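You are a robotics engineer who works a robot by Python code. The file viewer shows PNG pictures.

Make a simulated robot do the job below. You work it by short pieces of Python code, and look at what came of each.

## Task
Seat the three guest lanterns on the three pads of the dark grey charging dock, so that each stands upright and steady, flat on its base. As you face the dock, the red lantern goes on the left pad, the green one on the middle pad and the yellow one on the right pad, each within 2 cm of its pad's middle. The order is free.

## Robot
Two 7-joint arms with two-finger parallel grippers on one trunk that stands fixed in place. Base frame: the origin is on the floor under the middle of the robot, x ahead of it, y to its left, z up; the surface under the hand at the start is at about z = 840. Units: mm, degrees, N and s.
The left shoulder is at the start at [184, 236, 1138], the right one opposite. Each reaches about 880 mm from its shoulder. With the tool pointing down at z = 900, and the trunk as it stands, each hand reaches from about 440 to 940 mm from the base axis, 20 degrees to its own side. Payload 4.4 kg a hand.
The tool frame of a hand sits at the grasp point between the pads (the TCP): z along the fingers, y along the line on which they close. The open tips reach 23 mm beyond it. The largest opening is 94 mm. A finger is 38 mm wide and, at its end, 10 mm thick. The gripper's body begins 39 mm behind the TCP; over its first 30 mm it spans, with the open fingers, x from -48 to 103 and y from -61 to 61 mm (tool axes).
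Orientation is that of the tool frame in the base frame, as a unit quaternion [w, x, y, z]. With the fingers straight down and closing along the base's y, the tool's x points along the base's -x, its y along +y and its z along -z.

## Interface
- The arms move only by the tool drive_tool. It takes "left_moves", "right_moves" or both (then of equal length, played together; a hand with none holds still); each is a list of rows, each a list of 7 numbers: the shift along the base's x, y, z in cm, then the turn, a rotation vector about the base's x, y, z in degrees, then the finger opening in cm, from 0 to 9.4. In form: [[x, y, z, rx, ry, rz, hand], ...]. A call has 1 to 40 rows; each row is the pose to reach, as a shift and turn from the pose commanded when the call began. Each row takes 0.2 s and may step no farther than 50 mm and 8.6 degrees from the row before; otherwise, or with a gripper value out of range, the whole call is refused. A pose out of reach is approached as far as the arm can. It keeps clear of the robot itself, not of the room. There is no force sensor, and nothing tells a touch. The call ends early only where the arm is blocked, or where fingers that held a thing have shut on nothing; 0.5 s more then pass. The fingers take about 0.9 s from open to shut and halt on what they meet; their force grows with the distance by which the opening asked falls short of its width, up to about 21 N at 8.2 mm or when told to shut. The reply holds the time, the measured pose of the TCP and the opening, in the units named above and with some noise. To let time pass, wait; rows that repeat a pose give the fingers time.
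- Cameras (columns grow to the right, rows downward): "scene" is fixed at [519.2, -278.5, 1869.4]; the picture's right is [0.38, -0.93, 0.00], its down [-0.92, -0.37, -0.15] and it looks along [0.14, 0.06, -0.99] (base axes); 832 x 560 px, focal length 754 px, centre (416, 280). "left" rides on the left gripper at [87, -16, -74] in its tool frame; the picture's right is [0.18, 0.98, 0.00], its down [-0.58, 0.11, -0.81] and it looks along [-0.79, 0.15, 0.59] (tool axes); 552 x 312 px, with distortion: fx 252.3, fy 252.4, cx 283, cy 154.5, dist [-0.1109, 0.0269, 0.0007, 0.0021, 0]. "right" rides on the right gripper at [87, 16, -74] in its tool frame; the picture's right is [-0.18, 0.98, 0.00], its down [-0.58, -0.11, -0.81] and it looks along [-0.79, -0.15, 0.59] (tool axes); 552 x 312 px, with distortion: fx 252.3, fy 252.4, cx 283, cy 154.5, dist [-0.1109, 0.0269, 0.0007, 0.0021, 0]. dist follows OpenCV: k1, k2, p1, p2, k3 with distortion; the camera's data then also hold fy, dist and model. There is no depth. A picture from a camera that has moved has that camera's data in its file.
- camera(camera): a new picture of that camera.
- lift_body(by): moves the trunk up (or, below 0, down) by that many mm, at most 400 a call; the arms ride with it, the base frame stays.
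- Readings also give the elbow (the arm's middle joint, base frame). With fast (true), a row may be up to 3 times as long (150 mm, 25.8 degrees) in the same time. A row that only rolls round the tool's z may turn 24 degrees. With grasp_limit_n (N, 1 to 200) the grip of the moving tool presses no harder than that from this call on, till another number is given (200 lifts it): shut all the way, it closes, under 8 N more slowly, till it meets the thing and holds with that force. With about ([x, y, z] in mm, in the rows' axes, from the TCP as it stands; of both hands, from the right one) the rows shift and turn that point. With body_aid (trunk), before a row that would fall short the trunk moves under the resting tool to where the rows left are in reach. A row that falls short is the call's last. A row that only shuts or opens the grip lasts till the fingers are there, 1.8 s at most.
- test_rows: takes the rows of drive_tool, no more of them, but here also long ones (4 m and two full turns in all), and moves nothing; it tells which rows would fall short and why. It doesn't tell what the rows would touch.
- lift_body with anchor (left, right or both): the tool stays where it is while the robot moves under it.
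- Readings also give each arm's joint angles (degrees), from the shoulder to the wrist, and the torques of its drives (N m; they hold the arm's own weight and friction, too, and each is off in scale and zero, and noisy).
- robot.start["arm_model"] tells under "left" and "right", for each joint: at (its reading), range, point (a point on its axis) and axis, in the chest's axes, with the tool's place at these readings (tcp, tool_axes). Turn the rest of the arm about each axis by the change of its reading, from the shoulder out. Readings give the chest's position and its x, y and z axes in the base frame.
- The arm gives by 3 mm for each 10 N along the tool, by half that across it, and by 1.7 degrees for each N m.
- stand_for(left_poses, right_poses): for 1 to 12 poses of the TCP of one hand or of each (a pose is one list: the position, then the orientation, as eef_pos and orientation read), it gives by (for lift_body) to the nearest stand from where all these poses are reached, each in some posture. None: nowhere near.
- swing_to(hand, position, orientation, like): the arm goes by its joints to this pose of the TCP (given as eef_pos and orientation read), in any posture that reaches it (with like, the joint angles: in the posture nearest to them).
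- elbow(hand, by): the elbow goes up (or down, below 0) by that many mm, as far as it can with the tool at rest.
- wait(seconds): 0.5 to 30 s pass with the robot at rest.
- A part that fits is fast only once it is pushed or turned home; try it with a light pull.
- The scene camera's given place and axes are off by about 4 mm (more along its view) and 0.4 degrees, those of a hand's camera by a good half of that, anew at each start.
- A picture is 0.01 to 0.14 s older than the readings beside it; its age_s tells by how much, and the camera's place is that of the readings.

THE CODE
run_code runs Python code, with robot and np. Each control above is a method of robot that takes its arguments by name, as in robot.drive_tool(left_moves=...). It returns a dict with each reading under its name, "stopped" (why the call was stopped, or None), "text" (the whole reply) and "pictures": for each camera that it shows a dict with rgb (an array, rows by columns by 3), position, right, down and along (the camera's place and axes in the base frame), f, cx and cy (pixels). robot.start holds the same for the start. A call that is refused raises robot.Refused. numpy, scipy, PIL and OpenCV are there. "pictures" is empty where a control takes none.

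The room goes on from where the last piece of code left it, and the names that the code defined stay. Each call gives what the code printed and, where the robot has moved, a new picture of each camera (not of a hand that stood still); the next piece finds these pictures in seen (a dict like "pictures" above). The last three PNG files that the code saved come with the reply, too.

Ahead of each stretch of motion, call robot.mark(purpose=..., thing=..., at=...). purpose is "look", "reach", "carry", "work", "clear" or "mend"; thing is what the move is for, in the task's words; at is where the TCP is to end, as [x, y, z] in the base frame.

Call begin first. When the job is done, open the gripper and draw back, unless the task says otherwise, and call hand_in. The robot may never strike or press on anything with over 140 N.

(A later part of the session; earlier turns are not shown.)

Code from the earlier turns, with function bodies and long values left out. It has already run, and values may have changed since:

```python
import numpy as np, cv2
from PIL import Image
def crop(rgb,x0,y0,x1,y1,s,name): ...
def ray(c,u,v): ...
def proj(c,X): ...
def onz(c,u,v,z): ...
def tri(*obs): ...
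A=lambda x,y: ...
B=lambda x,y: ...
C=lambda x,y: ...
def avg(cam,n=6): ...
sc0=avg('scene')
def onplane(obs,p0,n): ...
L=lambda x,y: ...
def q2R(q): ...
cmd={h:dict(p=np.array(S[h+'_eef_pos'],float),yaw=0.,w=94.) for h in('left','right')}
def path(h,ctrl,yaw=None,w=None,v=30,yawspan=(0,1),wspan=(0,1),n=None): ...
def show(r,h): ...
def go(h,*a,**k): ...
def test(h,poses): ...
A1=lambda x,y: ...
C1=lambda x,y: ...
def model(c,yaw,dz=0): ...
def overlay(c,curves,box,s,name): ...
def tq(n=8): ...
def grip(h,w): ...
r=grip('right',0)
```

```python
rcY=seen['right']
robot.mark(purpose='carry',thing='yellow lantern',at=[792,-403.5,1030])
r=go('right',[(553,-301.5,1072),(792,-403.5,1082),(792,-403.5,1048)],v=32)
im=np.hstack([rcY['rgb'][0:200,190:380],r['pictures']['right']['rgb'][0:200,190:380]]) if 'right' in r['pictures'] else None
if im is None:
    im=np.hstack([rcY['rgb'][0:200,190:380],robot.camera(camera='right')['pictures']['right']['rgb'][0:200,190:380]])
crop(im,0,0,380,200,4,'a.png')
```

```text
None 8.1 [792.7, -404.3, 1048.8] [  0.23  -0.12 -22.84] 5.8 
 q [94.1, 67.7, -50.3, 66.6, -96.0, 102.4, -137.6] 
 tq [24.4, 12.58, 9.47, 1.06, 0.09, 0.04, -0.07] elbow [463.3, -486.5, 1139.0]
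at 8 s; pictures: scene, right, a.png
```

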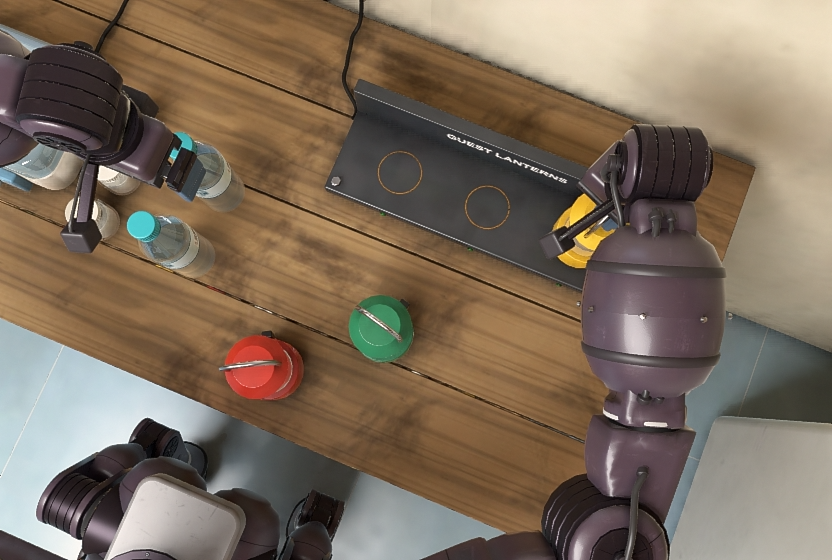

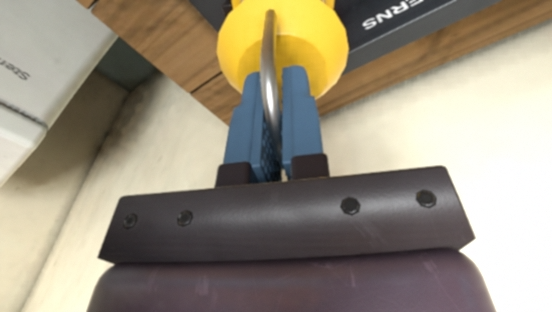

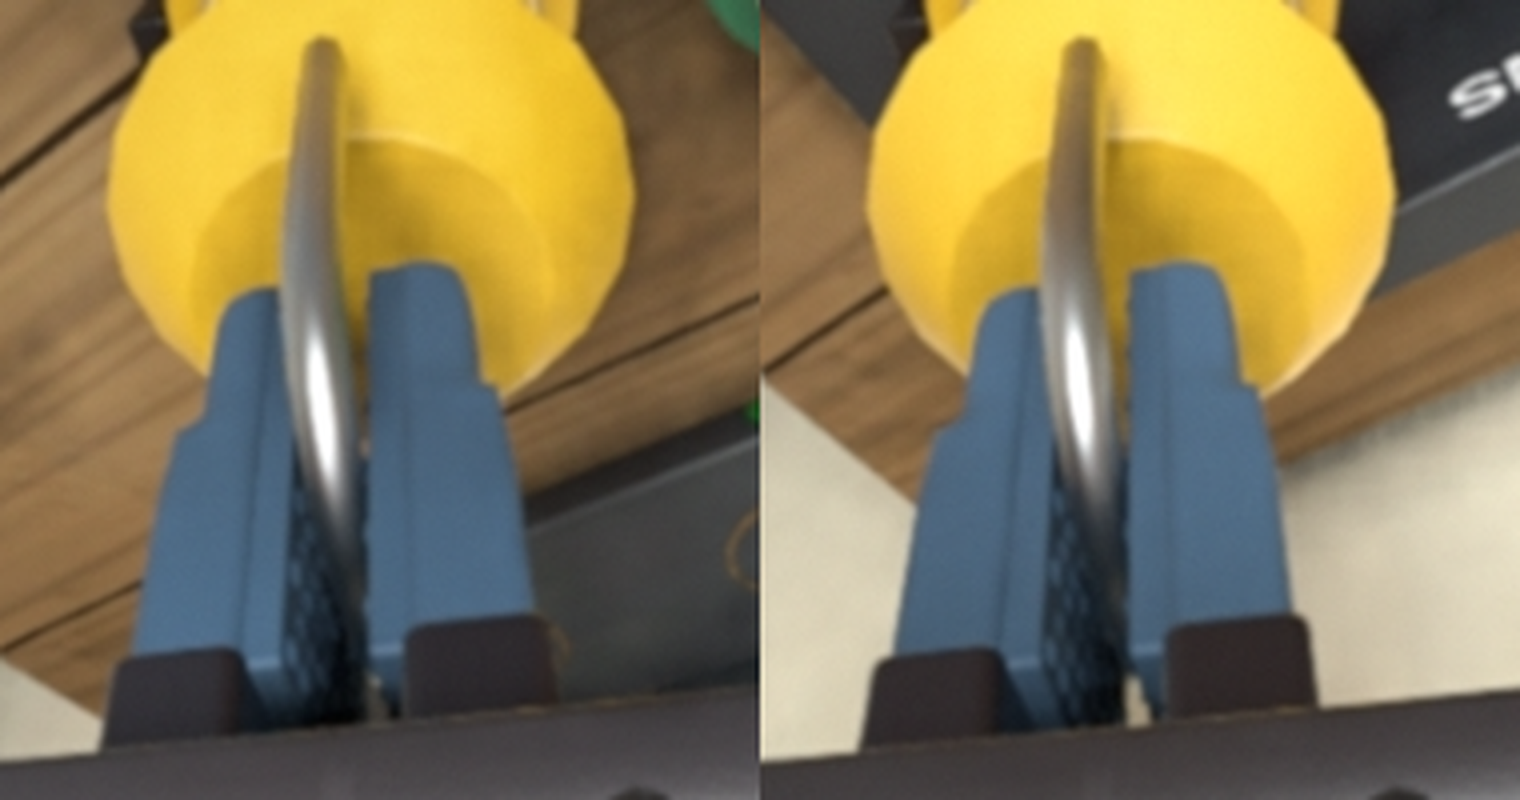

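```python
rcY2=seen['right']
r=go('right',[(792,-403.5,1029)],v=8)
def handpic(): return robot.camera(camera='right')['pictures']['right']
crop(np.hstack([rcY2['rgb'][0:200,190:380],handpic()['rgb'][0:200,190:380]]),0,0,380,200,4,'a.png')
s=avg('scene',3); overlay(s,model((792,-404),-22.8,16)[:3],(500,160,660,310),6,'b.png')
```

```text
None 9.3 [794.3, -403.9, 1035.2] [  0.35  -0.12 -22.96] 5.8 
 q [92.8, 67.3, -50.5, 66.5, -96.2, 101.1, -137.7] 
 tq [17.21, 9.58, 4.75, 0.48, -0.03, 0.2, -0.04] elbow [462.0, -485.2, 1132.5]
at 9 s; pictures: scene, right, a.png, b.png
```

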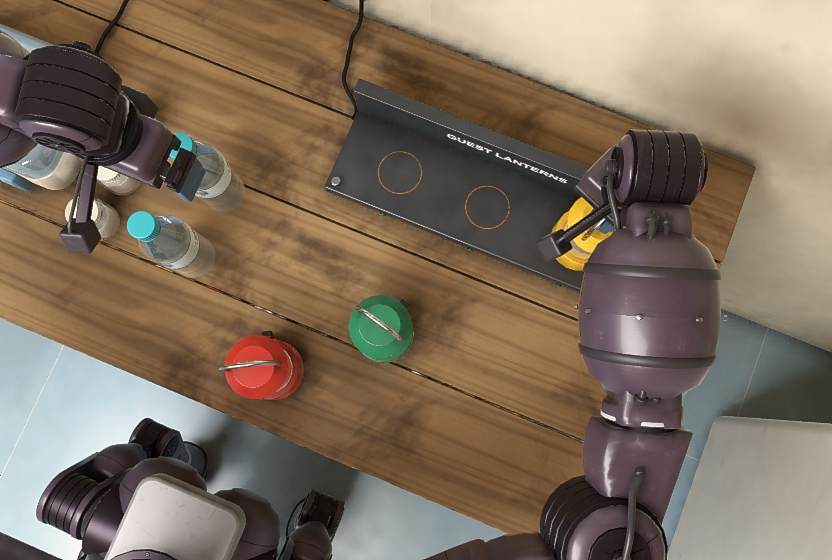

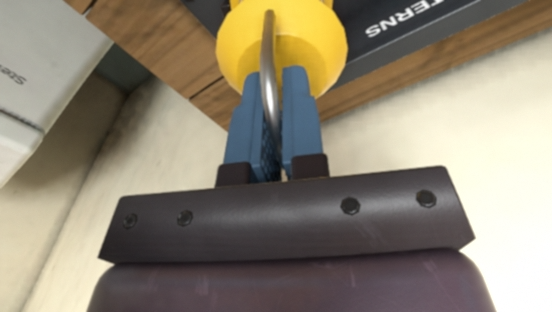

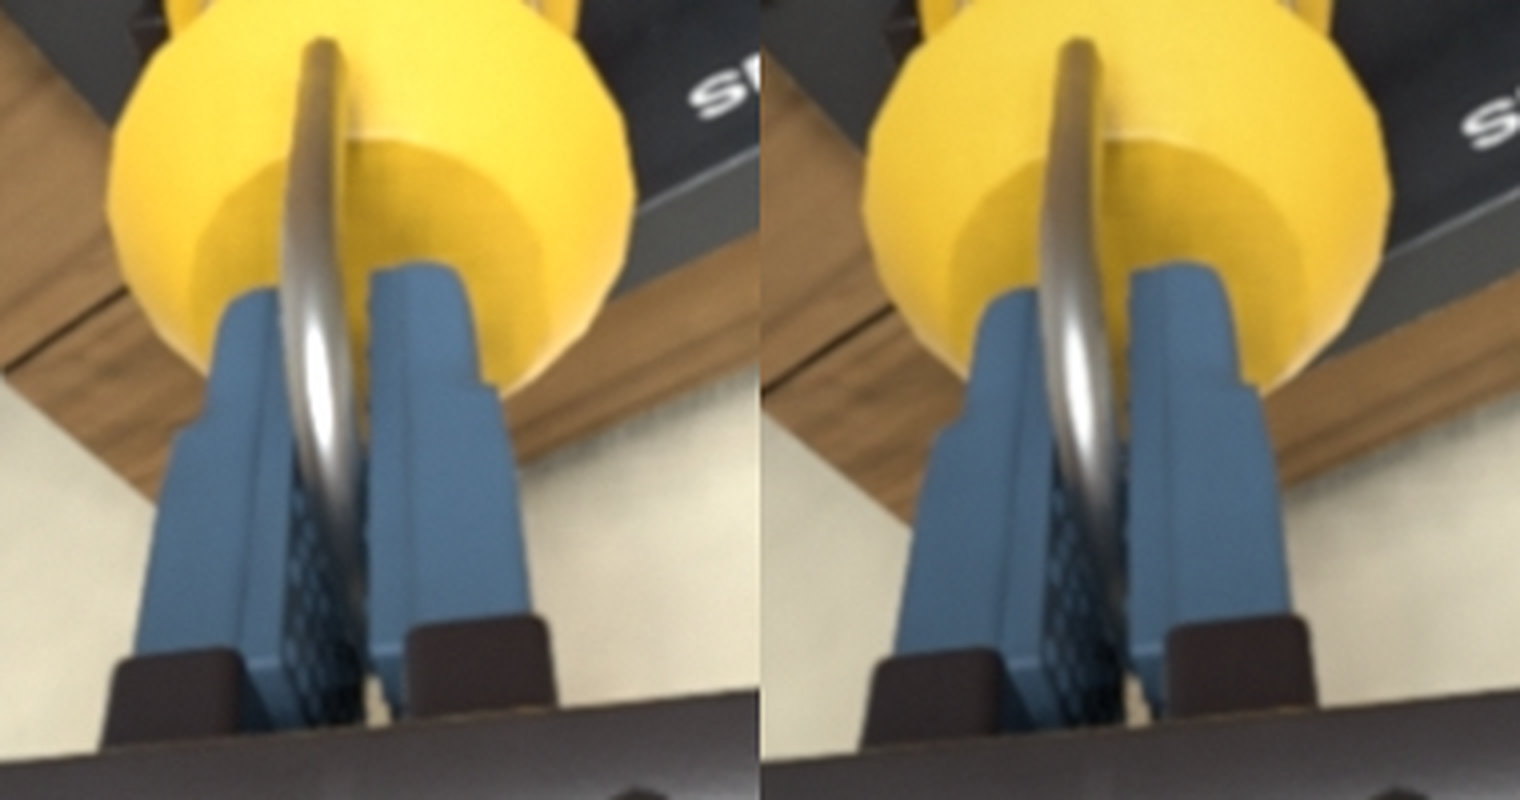

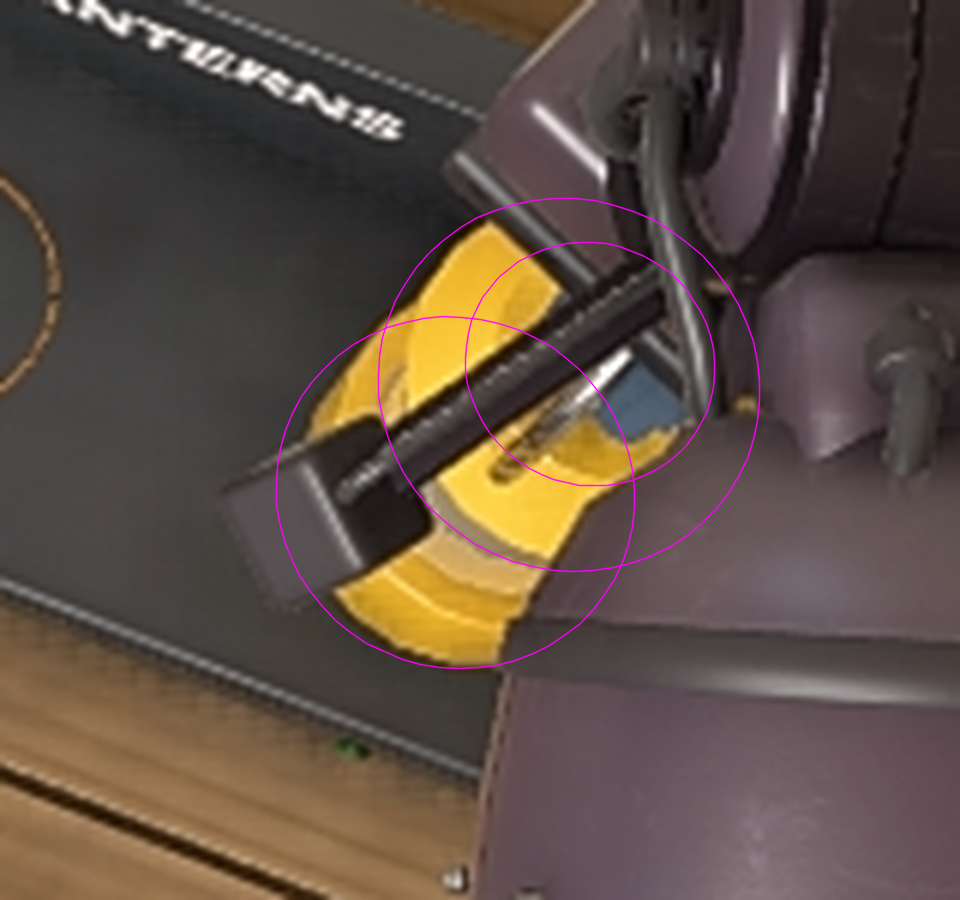

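```python
robot.mark(purpose='clear',thing='yellow lantern',at=[793,-403.5,1085])
r=grip('right',50)
r=go('right',[(793,-403.5,1085)],v=30)
s=avg('scene',2); print('green unchanged?',np.abs(s['rgb'].astype(int)-sc0['rgb'])[295:362,348:412].mean())
if np.abs(s['rgb'].astype(int)-sc0['rgb'])[295:362,348:412].mean()<8:
    robot.mark(purpose='reach',thing='green lantern',at=[577.5,-207,1015])
    r=go('right',[(760,-373,1100),(577.5,-207,1105),(577.5,-207,1062)],yaw=-104.5,v=42)
    overlay(handpic(),model((577.5,-207),-104.5),(160,0,420,200),4,'a.png')
```

```text
None 10.8 [792.9, -404.8, 1029.2] [  0.35   0.12 -22.84] 49.9 
 q [92.3, 67.5, -50.5, 66.9, -96.1, 100.6, -137.6] 
 tq [23.37, 12.2, 9.0, 1.4, 0.09, 0.06, 0.04] elbow [460.6, -488.5, 1131.4]
None 11.7 [793.2, -404.9, 1084.3] [  0.35   0.12 -22.84] 49.9 
 q [97.9, 67.5, -50.2, 64.4, -95.6, 105.8, -138.5] 
 tq [23.67, 11.25, 8.52, 1.62, 0.09, 0.11, 0.07] elbow [467.7, -484.6, 1157.1]
green unchanged? 1.3488805970149254
None 14.7 [577.6, -207.0, 1062.2] [  -0.13   -0.26 -104.54] 49.9 
 q [99.3, 76.7, -57.0, 122.0, -79.0, 96.9, -5.7] 
 tq [17.43, 7.32, 9.06, -1.44, 0.08, -0.07, -0.05] elbow [432.5, -521.3, 1178.6]
at 15 s; pictures: scene, right, a.png
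```

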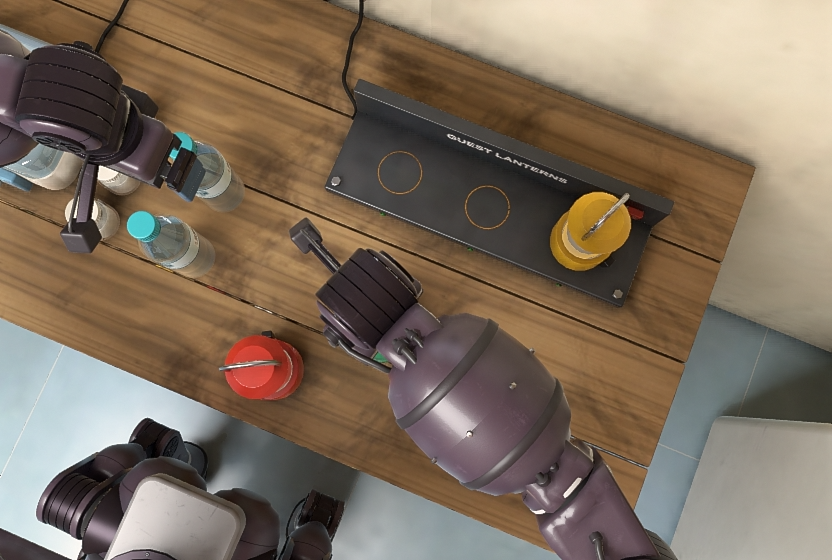

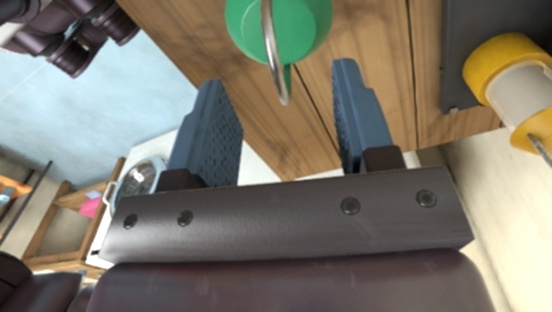

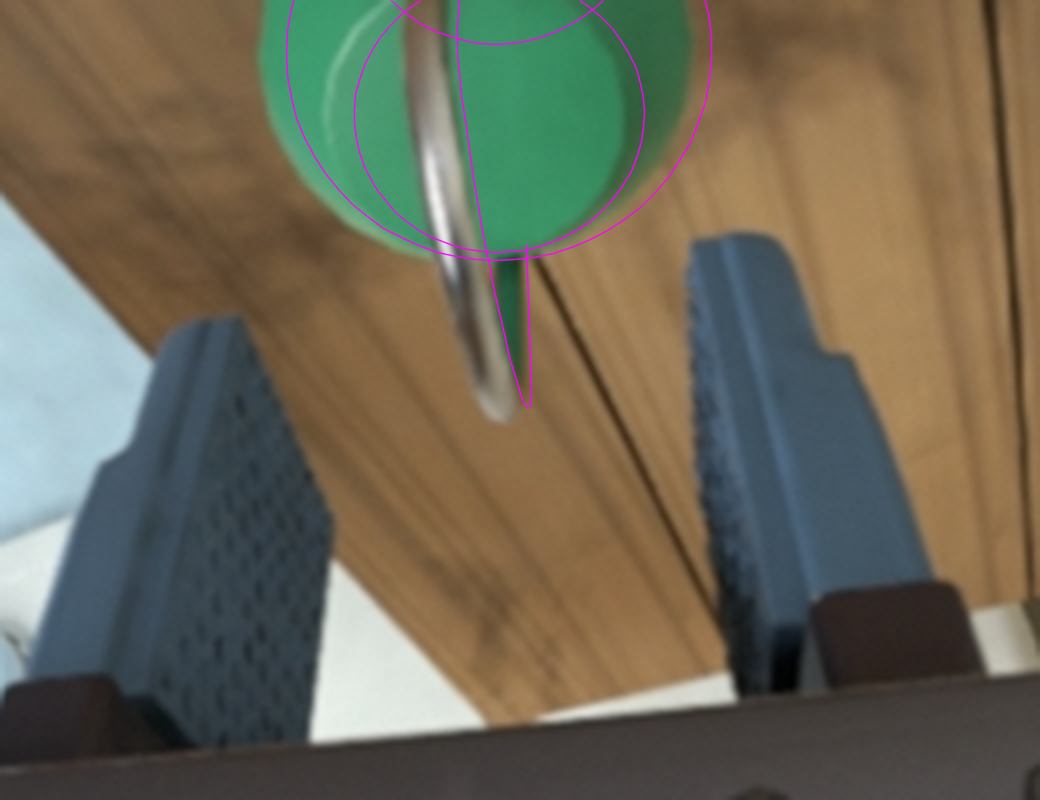

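```python
rc3=handpic()
robot.mark(purpose='reach',thing='green lantern',at=[574.2,-206.2,1015])
r=go('right',[(574.2,-206.2,1015)],v=20)
overlay(handpic(),model(r['right_eef_pos'],-104.5),(160,0,420,200),3,'a.png')
p=handpic()['rgb'].astype(int); m=(p[...,1]>p[...,0]+40)&(p[...,1]>p[...,2]+15); m[110:]=0
cx=np.nonzero(m[25:55])[1].mean(); print(cx)
if abs(cx-284)<10: r=grip('right',0)
```

```text
None 15.9 [574.4, -207.6, 1015.1] [  -0.13   -0.26 -104.54] 49.9 
 q [94.4, 76.0, -58.9, 123.9, -84.4, 93.0, -5.2] 
 tq [17.2, 8.77, 8.99, -0.93, 0.0, -0.08, -0.01] elbow [428.8, -520.9, 1155.8]
284.3429176755448
None 17.1 [574.6, -207.9, 1014.9] [  -0.13   -0.26 -104.54] 5.8 
 q [94.3, 76.1, -58.9, 123.9, -84.4, 93.0, -5.3] 
 tq [17.76, 8.36, 9.13, -0.45, 0.1, -0.05, -0.02] elbow [428.8, -520.9, 1155.8]
at 17 s; pictures: scene, right, a.png
```

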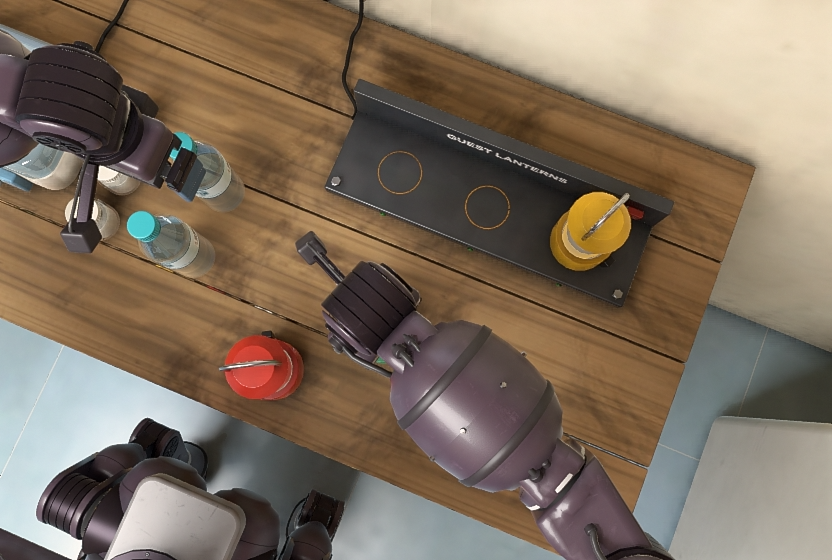

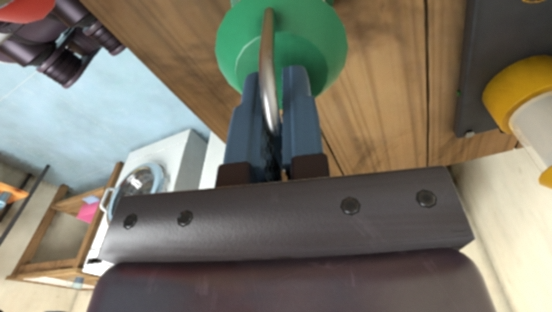

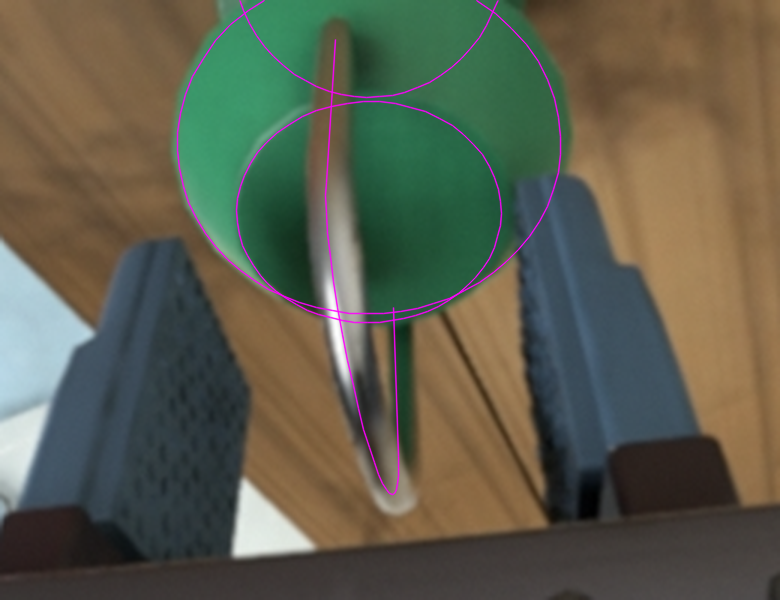

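```python
rcG=handpic()
robot.mark(purpose='carry',thing='green lantern',at=[790,-271.5,1034])
r=go('right',[(574.2,-206.2,1075),(790,-271.5,1090),(790,-271.5,1033.5)],yaw=-62,v=30,yawspan=(.15,.8))
crop(np.hstack([rcG['rgb'][0:200,190:380],handpic()['rgb'][0:200,190:380]]),0,0,380,200,4,'a.png')
```

```text
None 20.5 [792.2, -270.3, 1034.5] [  0.12  -0.24 -62.1 ] 5.8 
 q [100.5, 61.2, -60.4, 74.8, -91.4, 98.2, -81.7] 
 tq [24.99, 9.59, 9.51, 0.69, 0.07, 0.08, 0.02] elbow [497.6, -447.3, 1145.5]
at 21 s; pictures: scene, right, a.png
```

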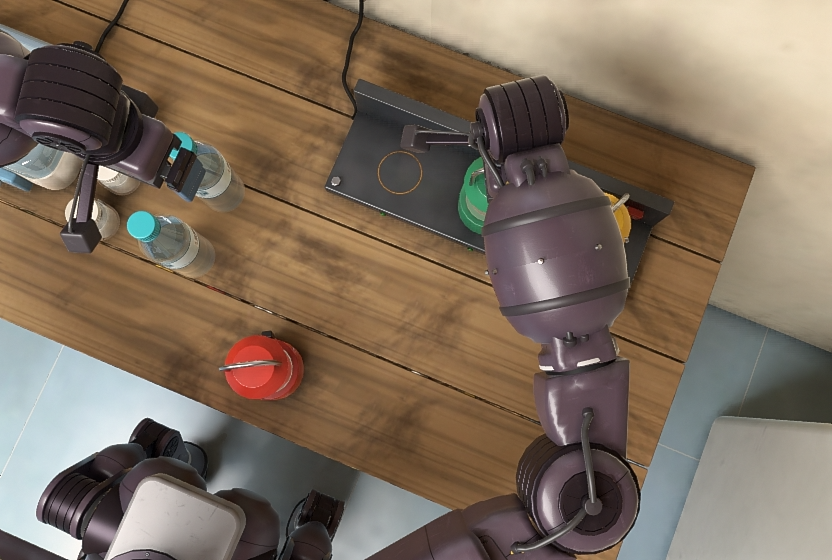

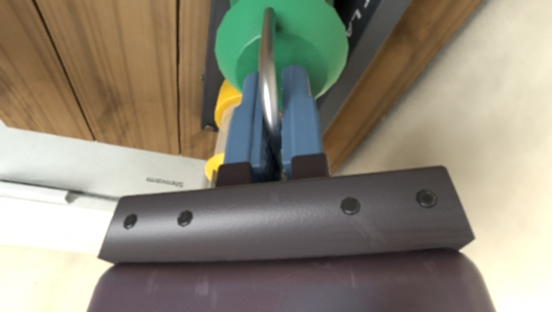

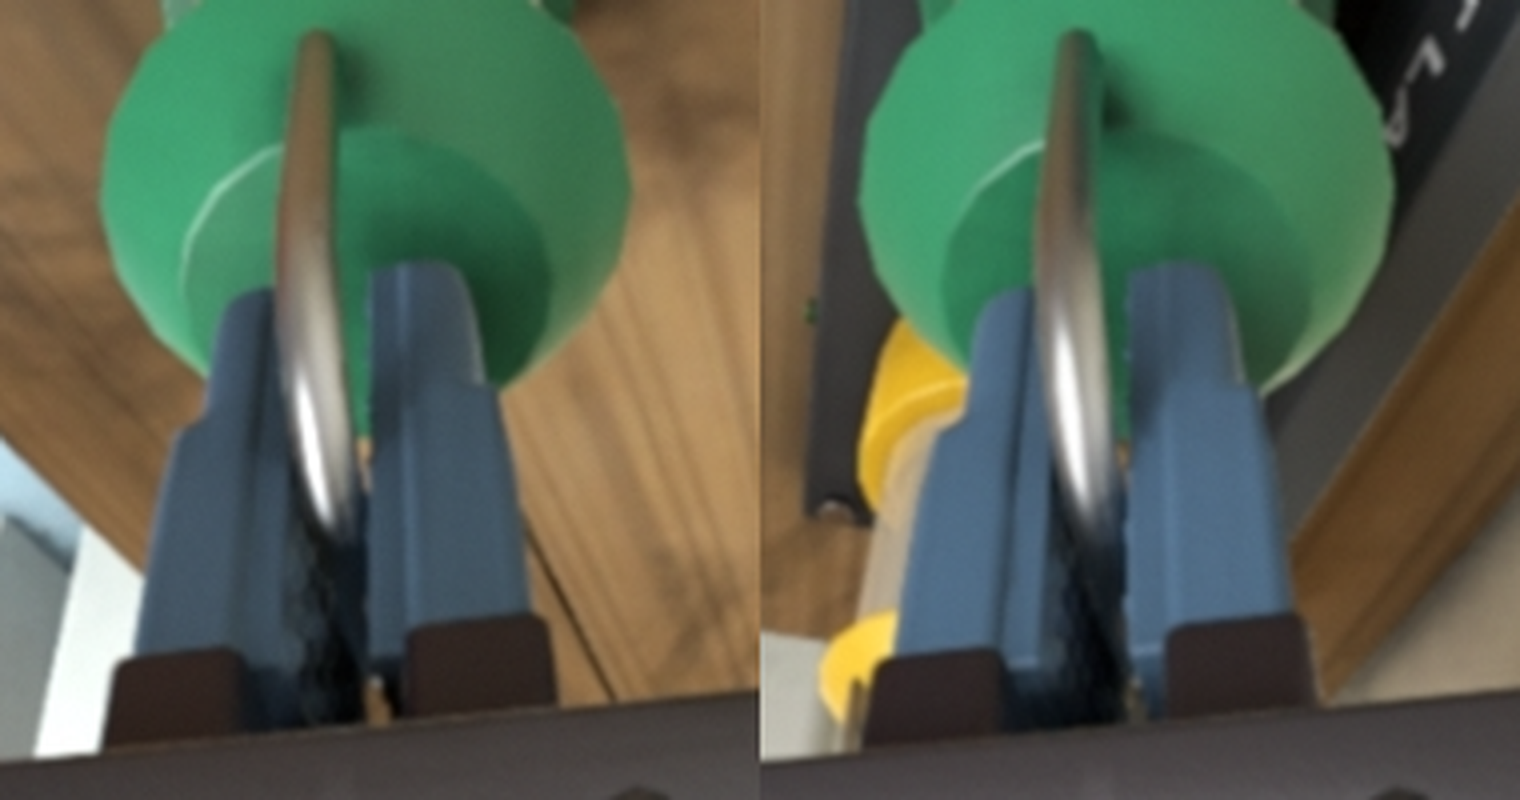

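```python
robot.mark(purpose='clear',thing='green lantern',at=[790,-271.5,1085])
r=grip('right',50)
r=go('right',[(790,-271.5,1085)],v=30)
s=avg('scene',2); d=np.abs(s['rgb'].astype(int)-sc0['rgb'])[330:402,218:305].mean(); print('red change',d)
if d<8:
    robot.mark(purpose='reach',thing='red lantern',at=[474,-87.5,1015])
    r=go('right',[(750,-248,1096),(474,-87.5,1098),(474,-87.5,1062)],yaw=-61.6,v=44)
    overlay(handpic(),model((474,-87.5),-61.6),(160,0,420,200),4,'a.png')
```

```text
None 21.9 [790.8, -272.6, 1033.2] [  0.     0.   -62.26] 50.8 
 q [100.5, 61.2, -60.5, 74.6, -91.4, 98.3, -81.8] 
 tq [25.11, 9.67, 9.34, 0.63, 0.05, 0.02, 0.0] elbow [492.8, -444.4, 1145.1]
None 22.9 [790.4, -272.3, 1083.1] [  0.     0.   -62.26] 50.8 
 q [104.8, 61.3, -59.5, 72.5, -90.0, 102.9, -82.5] 
 tq [25.17, 9.09, 9.24, 0.32, 0.14, 0.07, -0.01] elbow [497.7, -437.9, 1168.4]
red change 1.5145274584929758
None 26.2 [473.4, -87.7, 1062.4] [ -0.12   0.   -61.75] 50.8 
 q [105.9, 59.4, -57.5, 134.6, -76.7, 97.7, -17.9] 
 tq [18.15, 5.45, 7.82, -1.97, -0.01, -0.04, -0.06] elbow [504.6, -429.0, 1167.8]
at 26 s; pictures: scene, right, a.png
```

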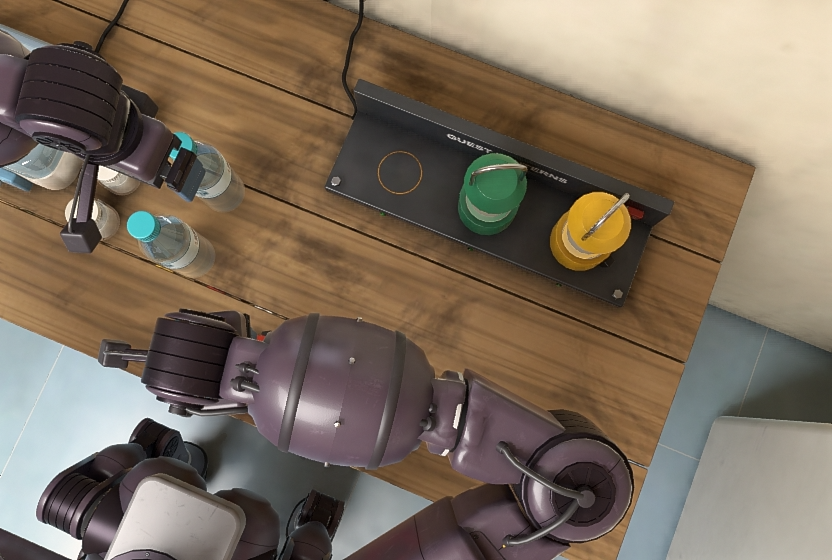

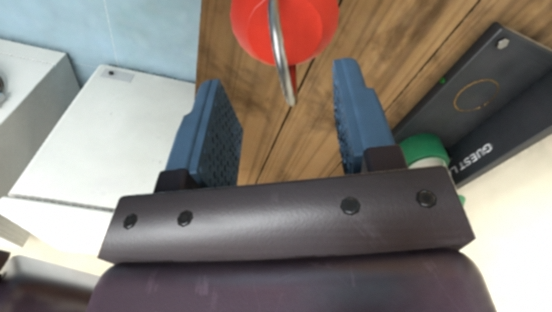

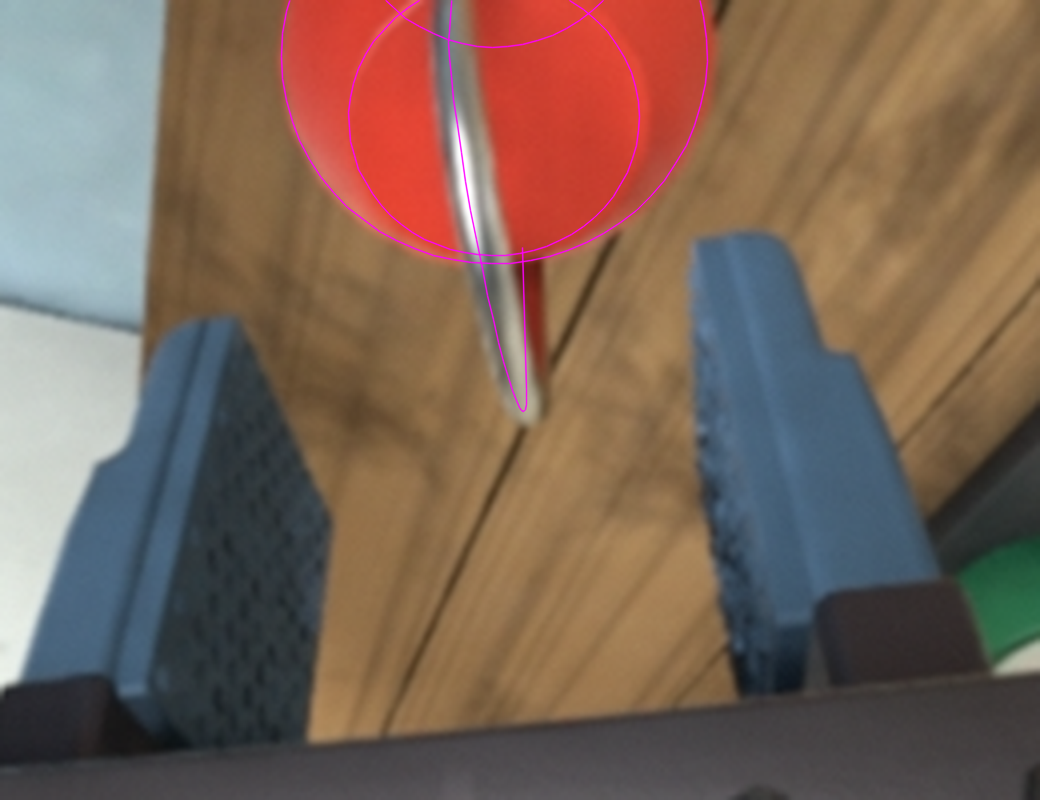

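```python
rc4=handpic(); print('padL',tri(B(270,338),(rc4,476.5,96)),onz(rc4,476.5,96,857))
robot.mark(purpose='reach',thing='red lantern',at=[475.5,-86.7,1015])
r=go('right',[(475.5,-86.7,1015)],v=20)
overlay(handpic(),model(r['right_eef_pos'],-61.6),(160,0,420,200),3,'a.png')
p=handpic()['rgb'].astype(int); m=(p[...,0]>p[...,1]+80); m[:,:190]=0; m[:,380:]=0
xs=np.nonzero(m[35:55])[1]; cx=(xs.min()+xs.max())/2; print(cx)
if abs(cx-283)<8: r=grip('right',0)
rows,_=path('right',[(475.5,-86.7,1070),(580,-140,1082),(790,-142,1086),(790,-142,1033)],yaw=-30,v=32,yawspan=(.12,.6))
print(robot.test_rows(right_moves=rows)['text'])
```

```text
padL (array([ 793.4, -141.7,  855.5]), [2.1, 2.1]) [ 793.27 -139.51  857.  ]
None 27.5 [477.7, -84.9, 1014.6] [ -0.12   0.   -61.75] 50.8 
 q [101.2, 58.2, -61.8, 135.5, -84.2, 95.0, -18.2] 
 tq [19.14, 6.45, 8.69, -0.39, 0.12, 0.08, 0.04] elbow [504.1, -431.3, 1143.5]
280.5
None 28.4 [477.5, -84.9, 1015.1] [ -0.12   0.   -61.75] 5.5 
 q [101.2, 58.2, -61.7, 135.5, -84.2, 95.1, -18.2] 
 tq [18.83, 5.63, 8.16, -0.63, 0.01, 0.07, 0.05] elbow [504.1, -431.3, 1143.5]
every row is in reach
at 28 s; pictures: scene, right, a.png
```

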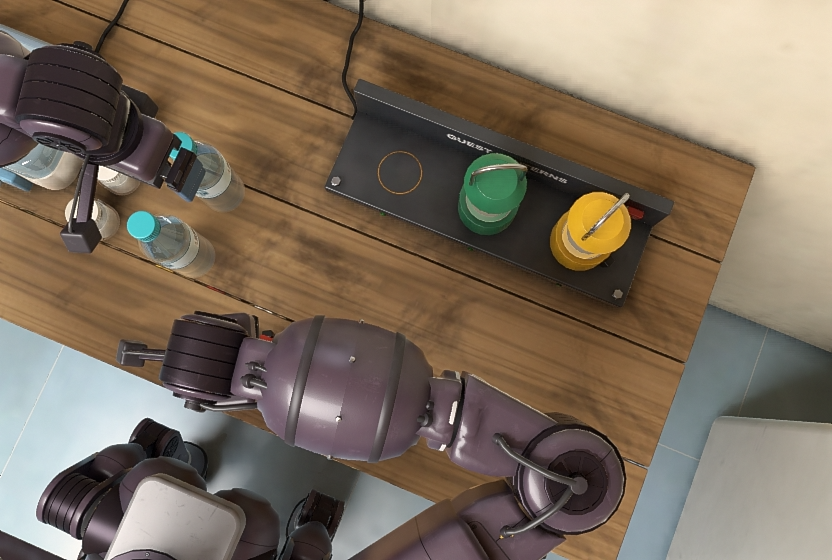

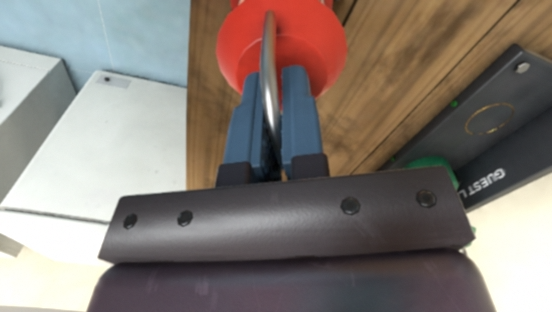

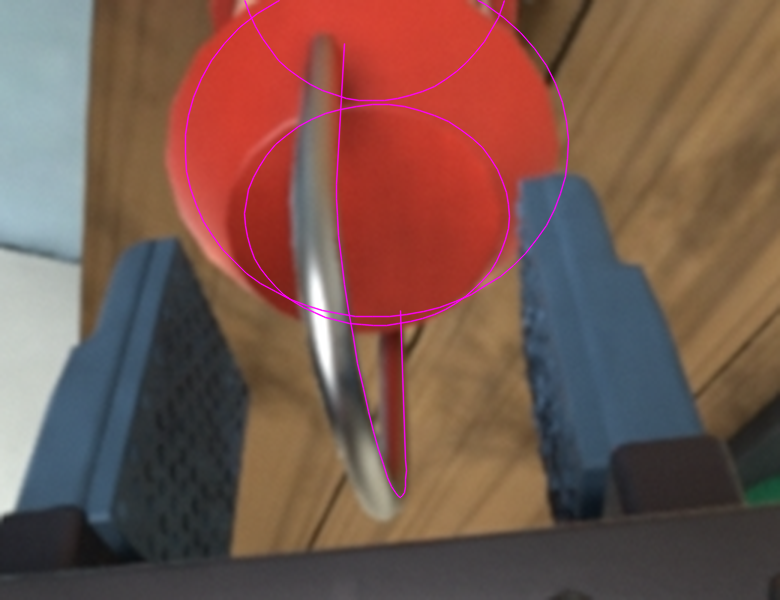

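```python
rcR=handpic()
robot.mark(purpose='carry',thing='red lantern',at=[790,-142,1034])
r=go('right',[(475.5,-86.7,1070),(580,-140,1082),(790,-142,1086),(790,-142,1033)],yaw=-30,v=32,yawspan=(.12,.6))
crop(np.hstack([rcR['rgb'][0:200,190:380],handpic()['rgb'][0:200,190:380]]),0,0,380,200,4,'a.png')
crop(avg('left',3)['rgb'],0,0,260,200,4,'b.png')
```

```text
None 32.7 [790.9, -143.2, 1034.6] [  0.     0.12 -29.91] 5.5 
 q [106.9, 49.4, -65.4, 72.7, -90.4, 97.3, -103.1] 
 tq [25.69, 7.86, 8.59, 0.58, 0.03, -0.03, 0.04] elbow [531.6, -370.9, 1151.7]
at 33 s; pictures: scene, right, a.png, b.png
```

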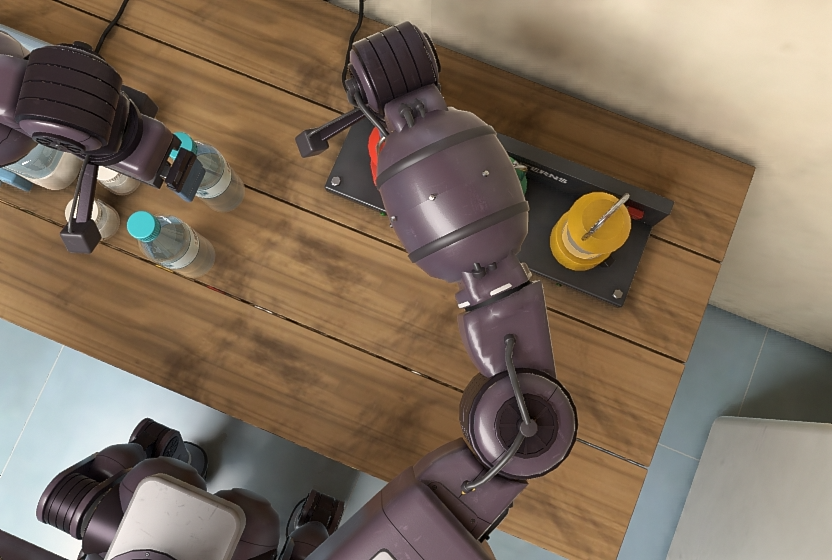

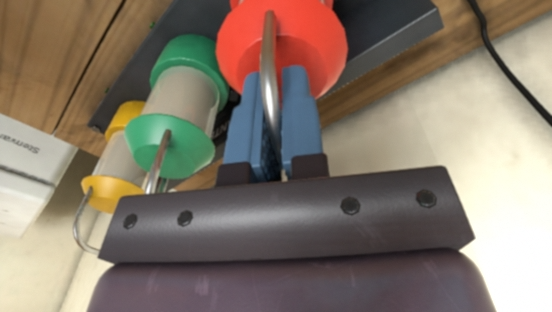

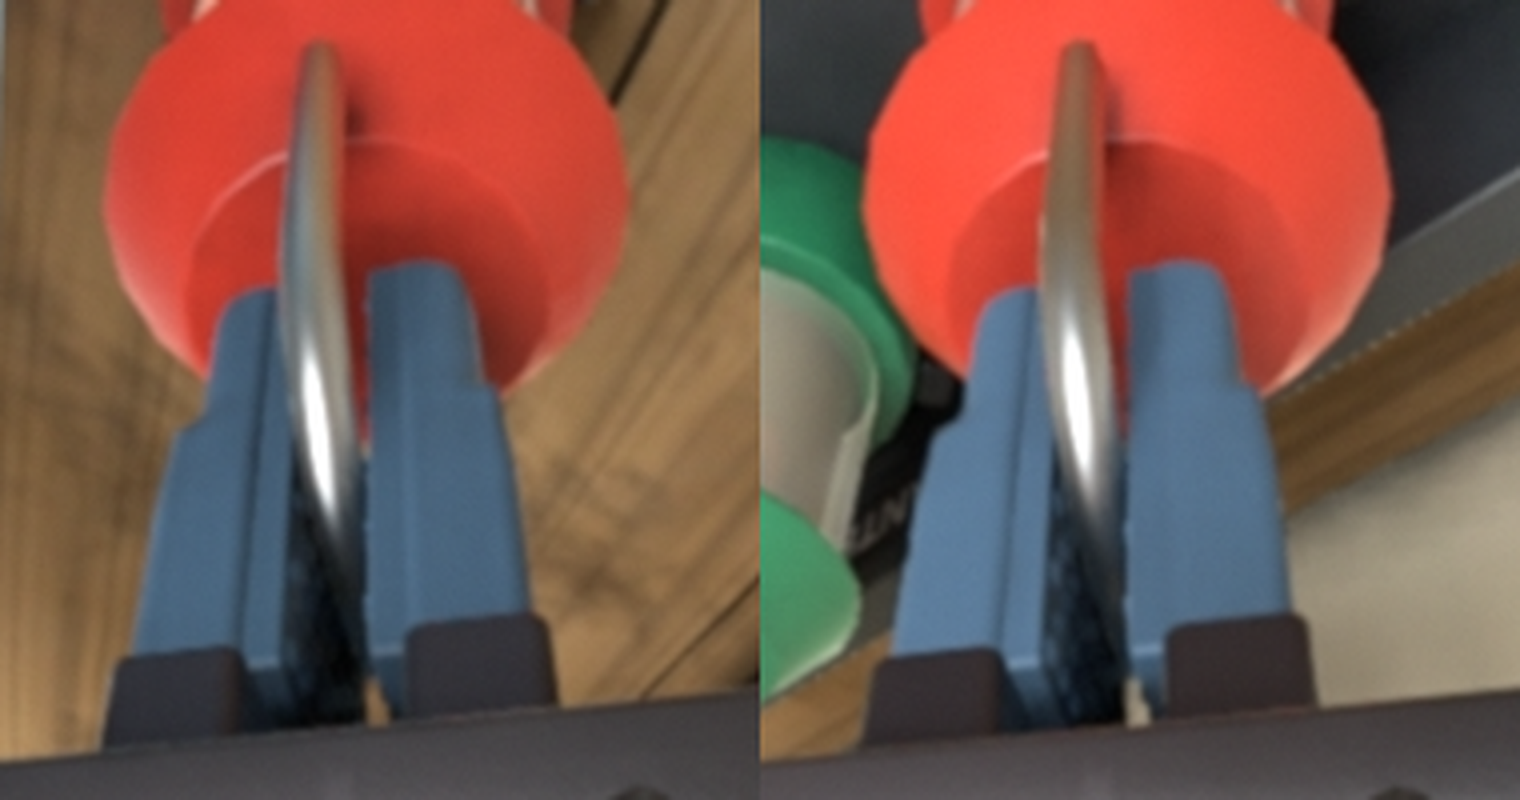

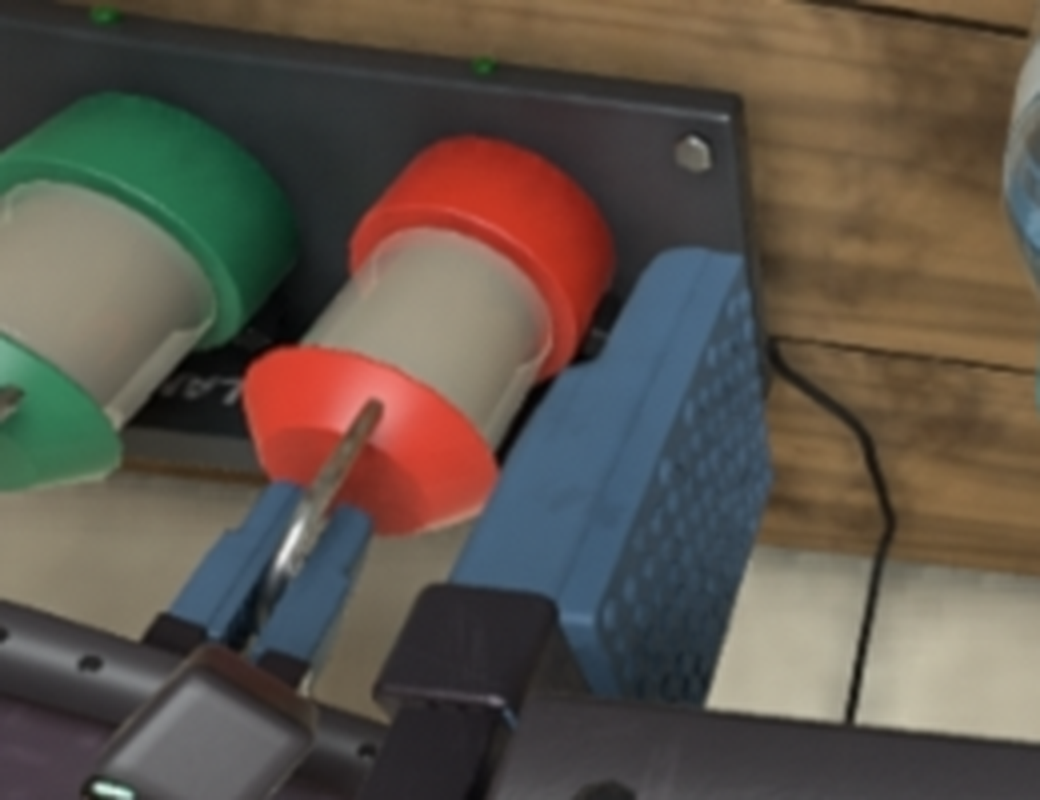

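```python
robot.mark(purpose='clear',thing='red lantern',at=[590,-230,1135])
r=grip('right',50)
ctrl=[(790,-142,1085),(785,-144,1125),(590,-230,1135)]
rows,_=path('right',ctrl,w=94,v=40,wspan=(.3,.8)); t=robot.test_rows(right_moves=rows)['text']; print(t)
if 'every row' in t: r=go('right',ctrl,w=94,v=40,wspan=(.3,.8))
sf=avg('scene',5)
pads=[onz(*B(*p),857) for p in[(270,338),(532,441),(798,547)]]
cur=[]
for p,y in zip(pads,(-30,-62,-23)): cur+=model(p,y,18)
overlay(sf,cur,(340,90,680,300),4,'a.png'); print(pads)
```

```text
None 33.8 [791.4, -141.1, 1032.3] [  0.     0.   -29.91] 50.7 
 q [106.8, 49.3, -65.5, 72.8, -90.5, 97.1, -103.0] 
 tq [27.37, 8.43, 9.49, 0.8, 0.1, 0.11, 0.04] elbow [534.9, -367.7, 1150.1]
every row is in reach
None 36.5 [591.2, -229.3, 1134.3] [  0.     0.   -30.02] 94.1 
 q [106.9, 79.3, -56.6, 115.7, -72.3, 102.4, -85.5] 
 tq [17.98, 6.0, 8.86, -2.29, 0.19, 0.12, 0.01] elbow [420.0, -516.1, 1212.4]
[array([ 791.69, -143.74,  857.  ]), array([ 791.57, -273.87,  857.  ]), array([ 790.83, -404.37,  857.  ])]
at 37 s; pictures: scene, right, a.png
```

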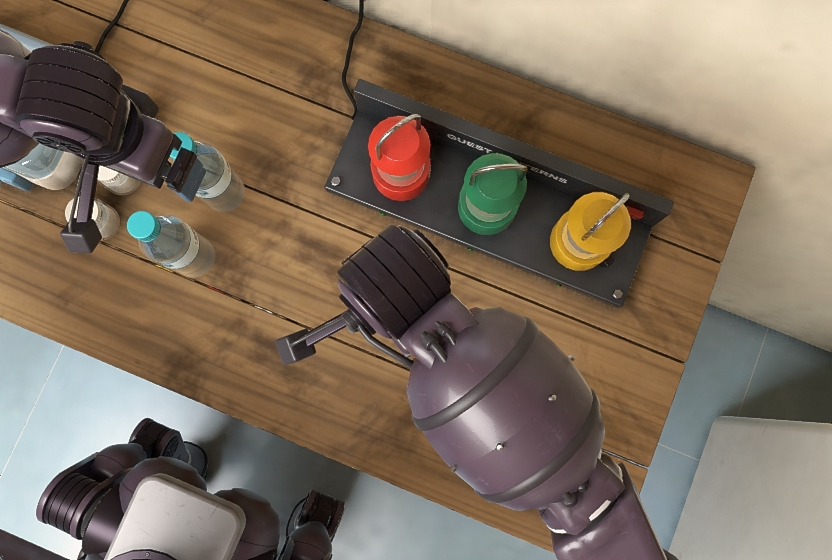

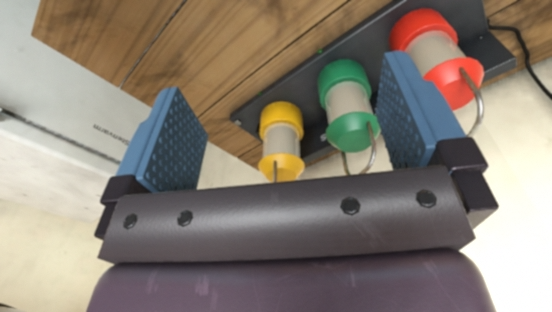

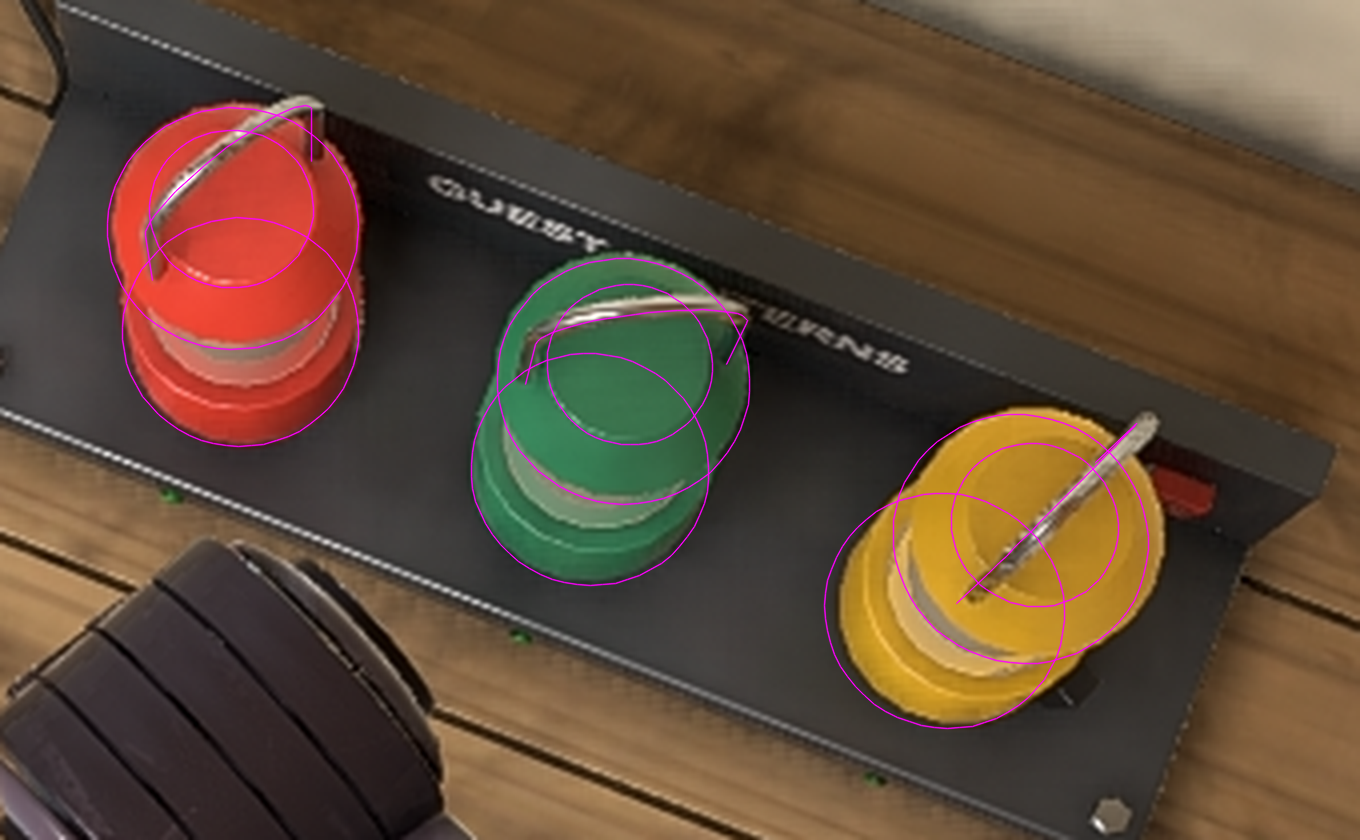

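Request:
hand_in()

```text
Handed in.
```

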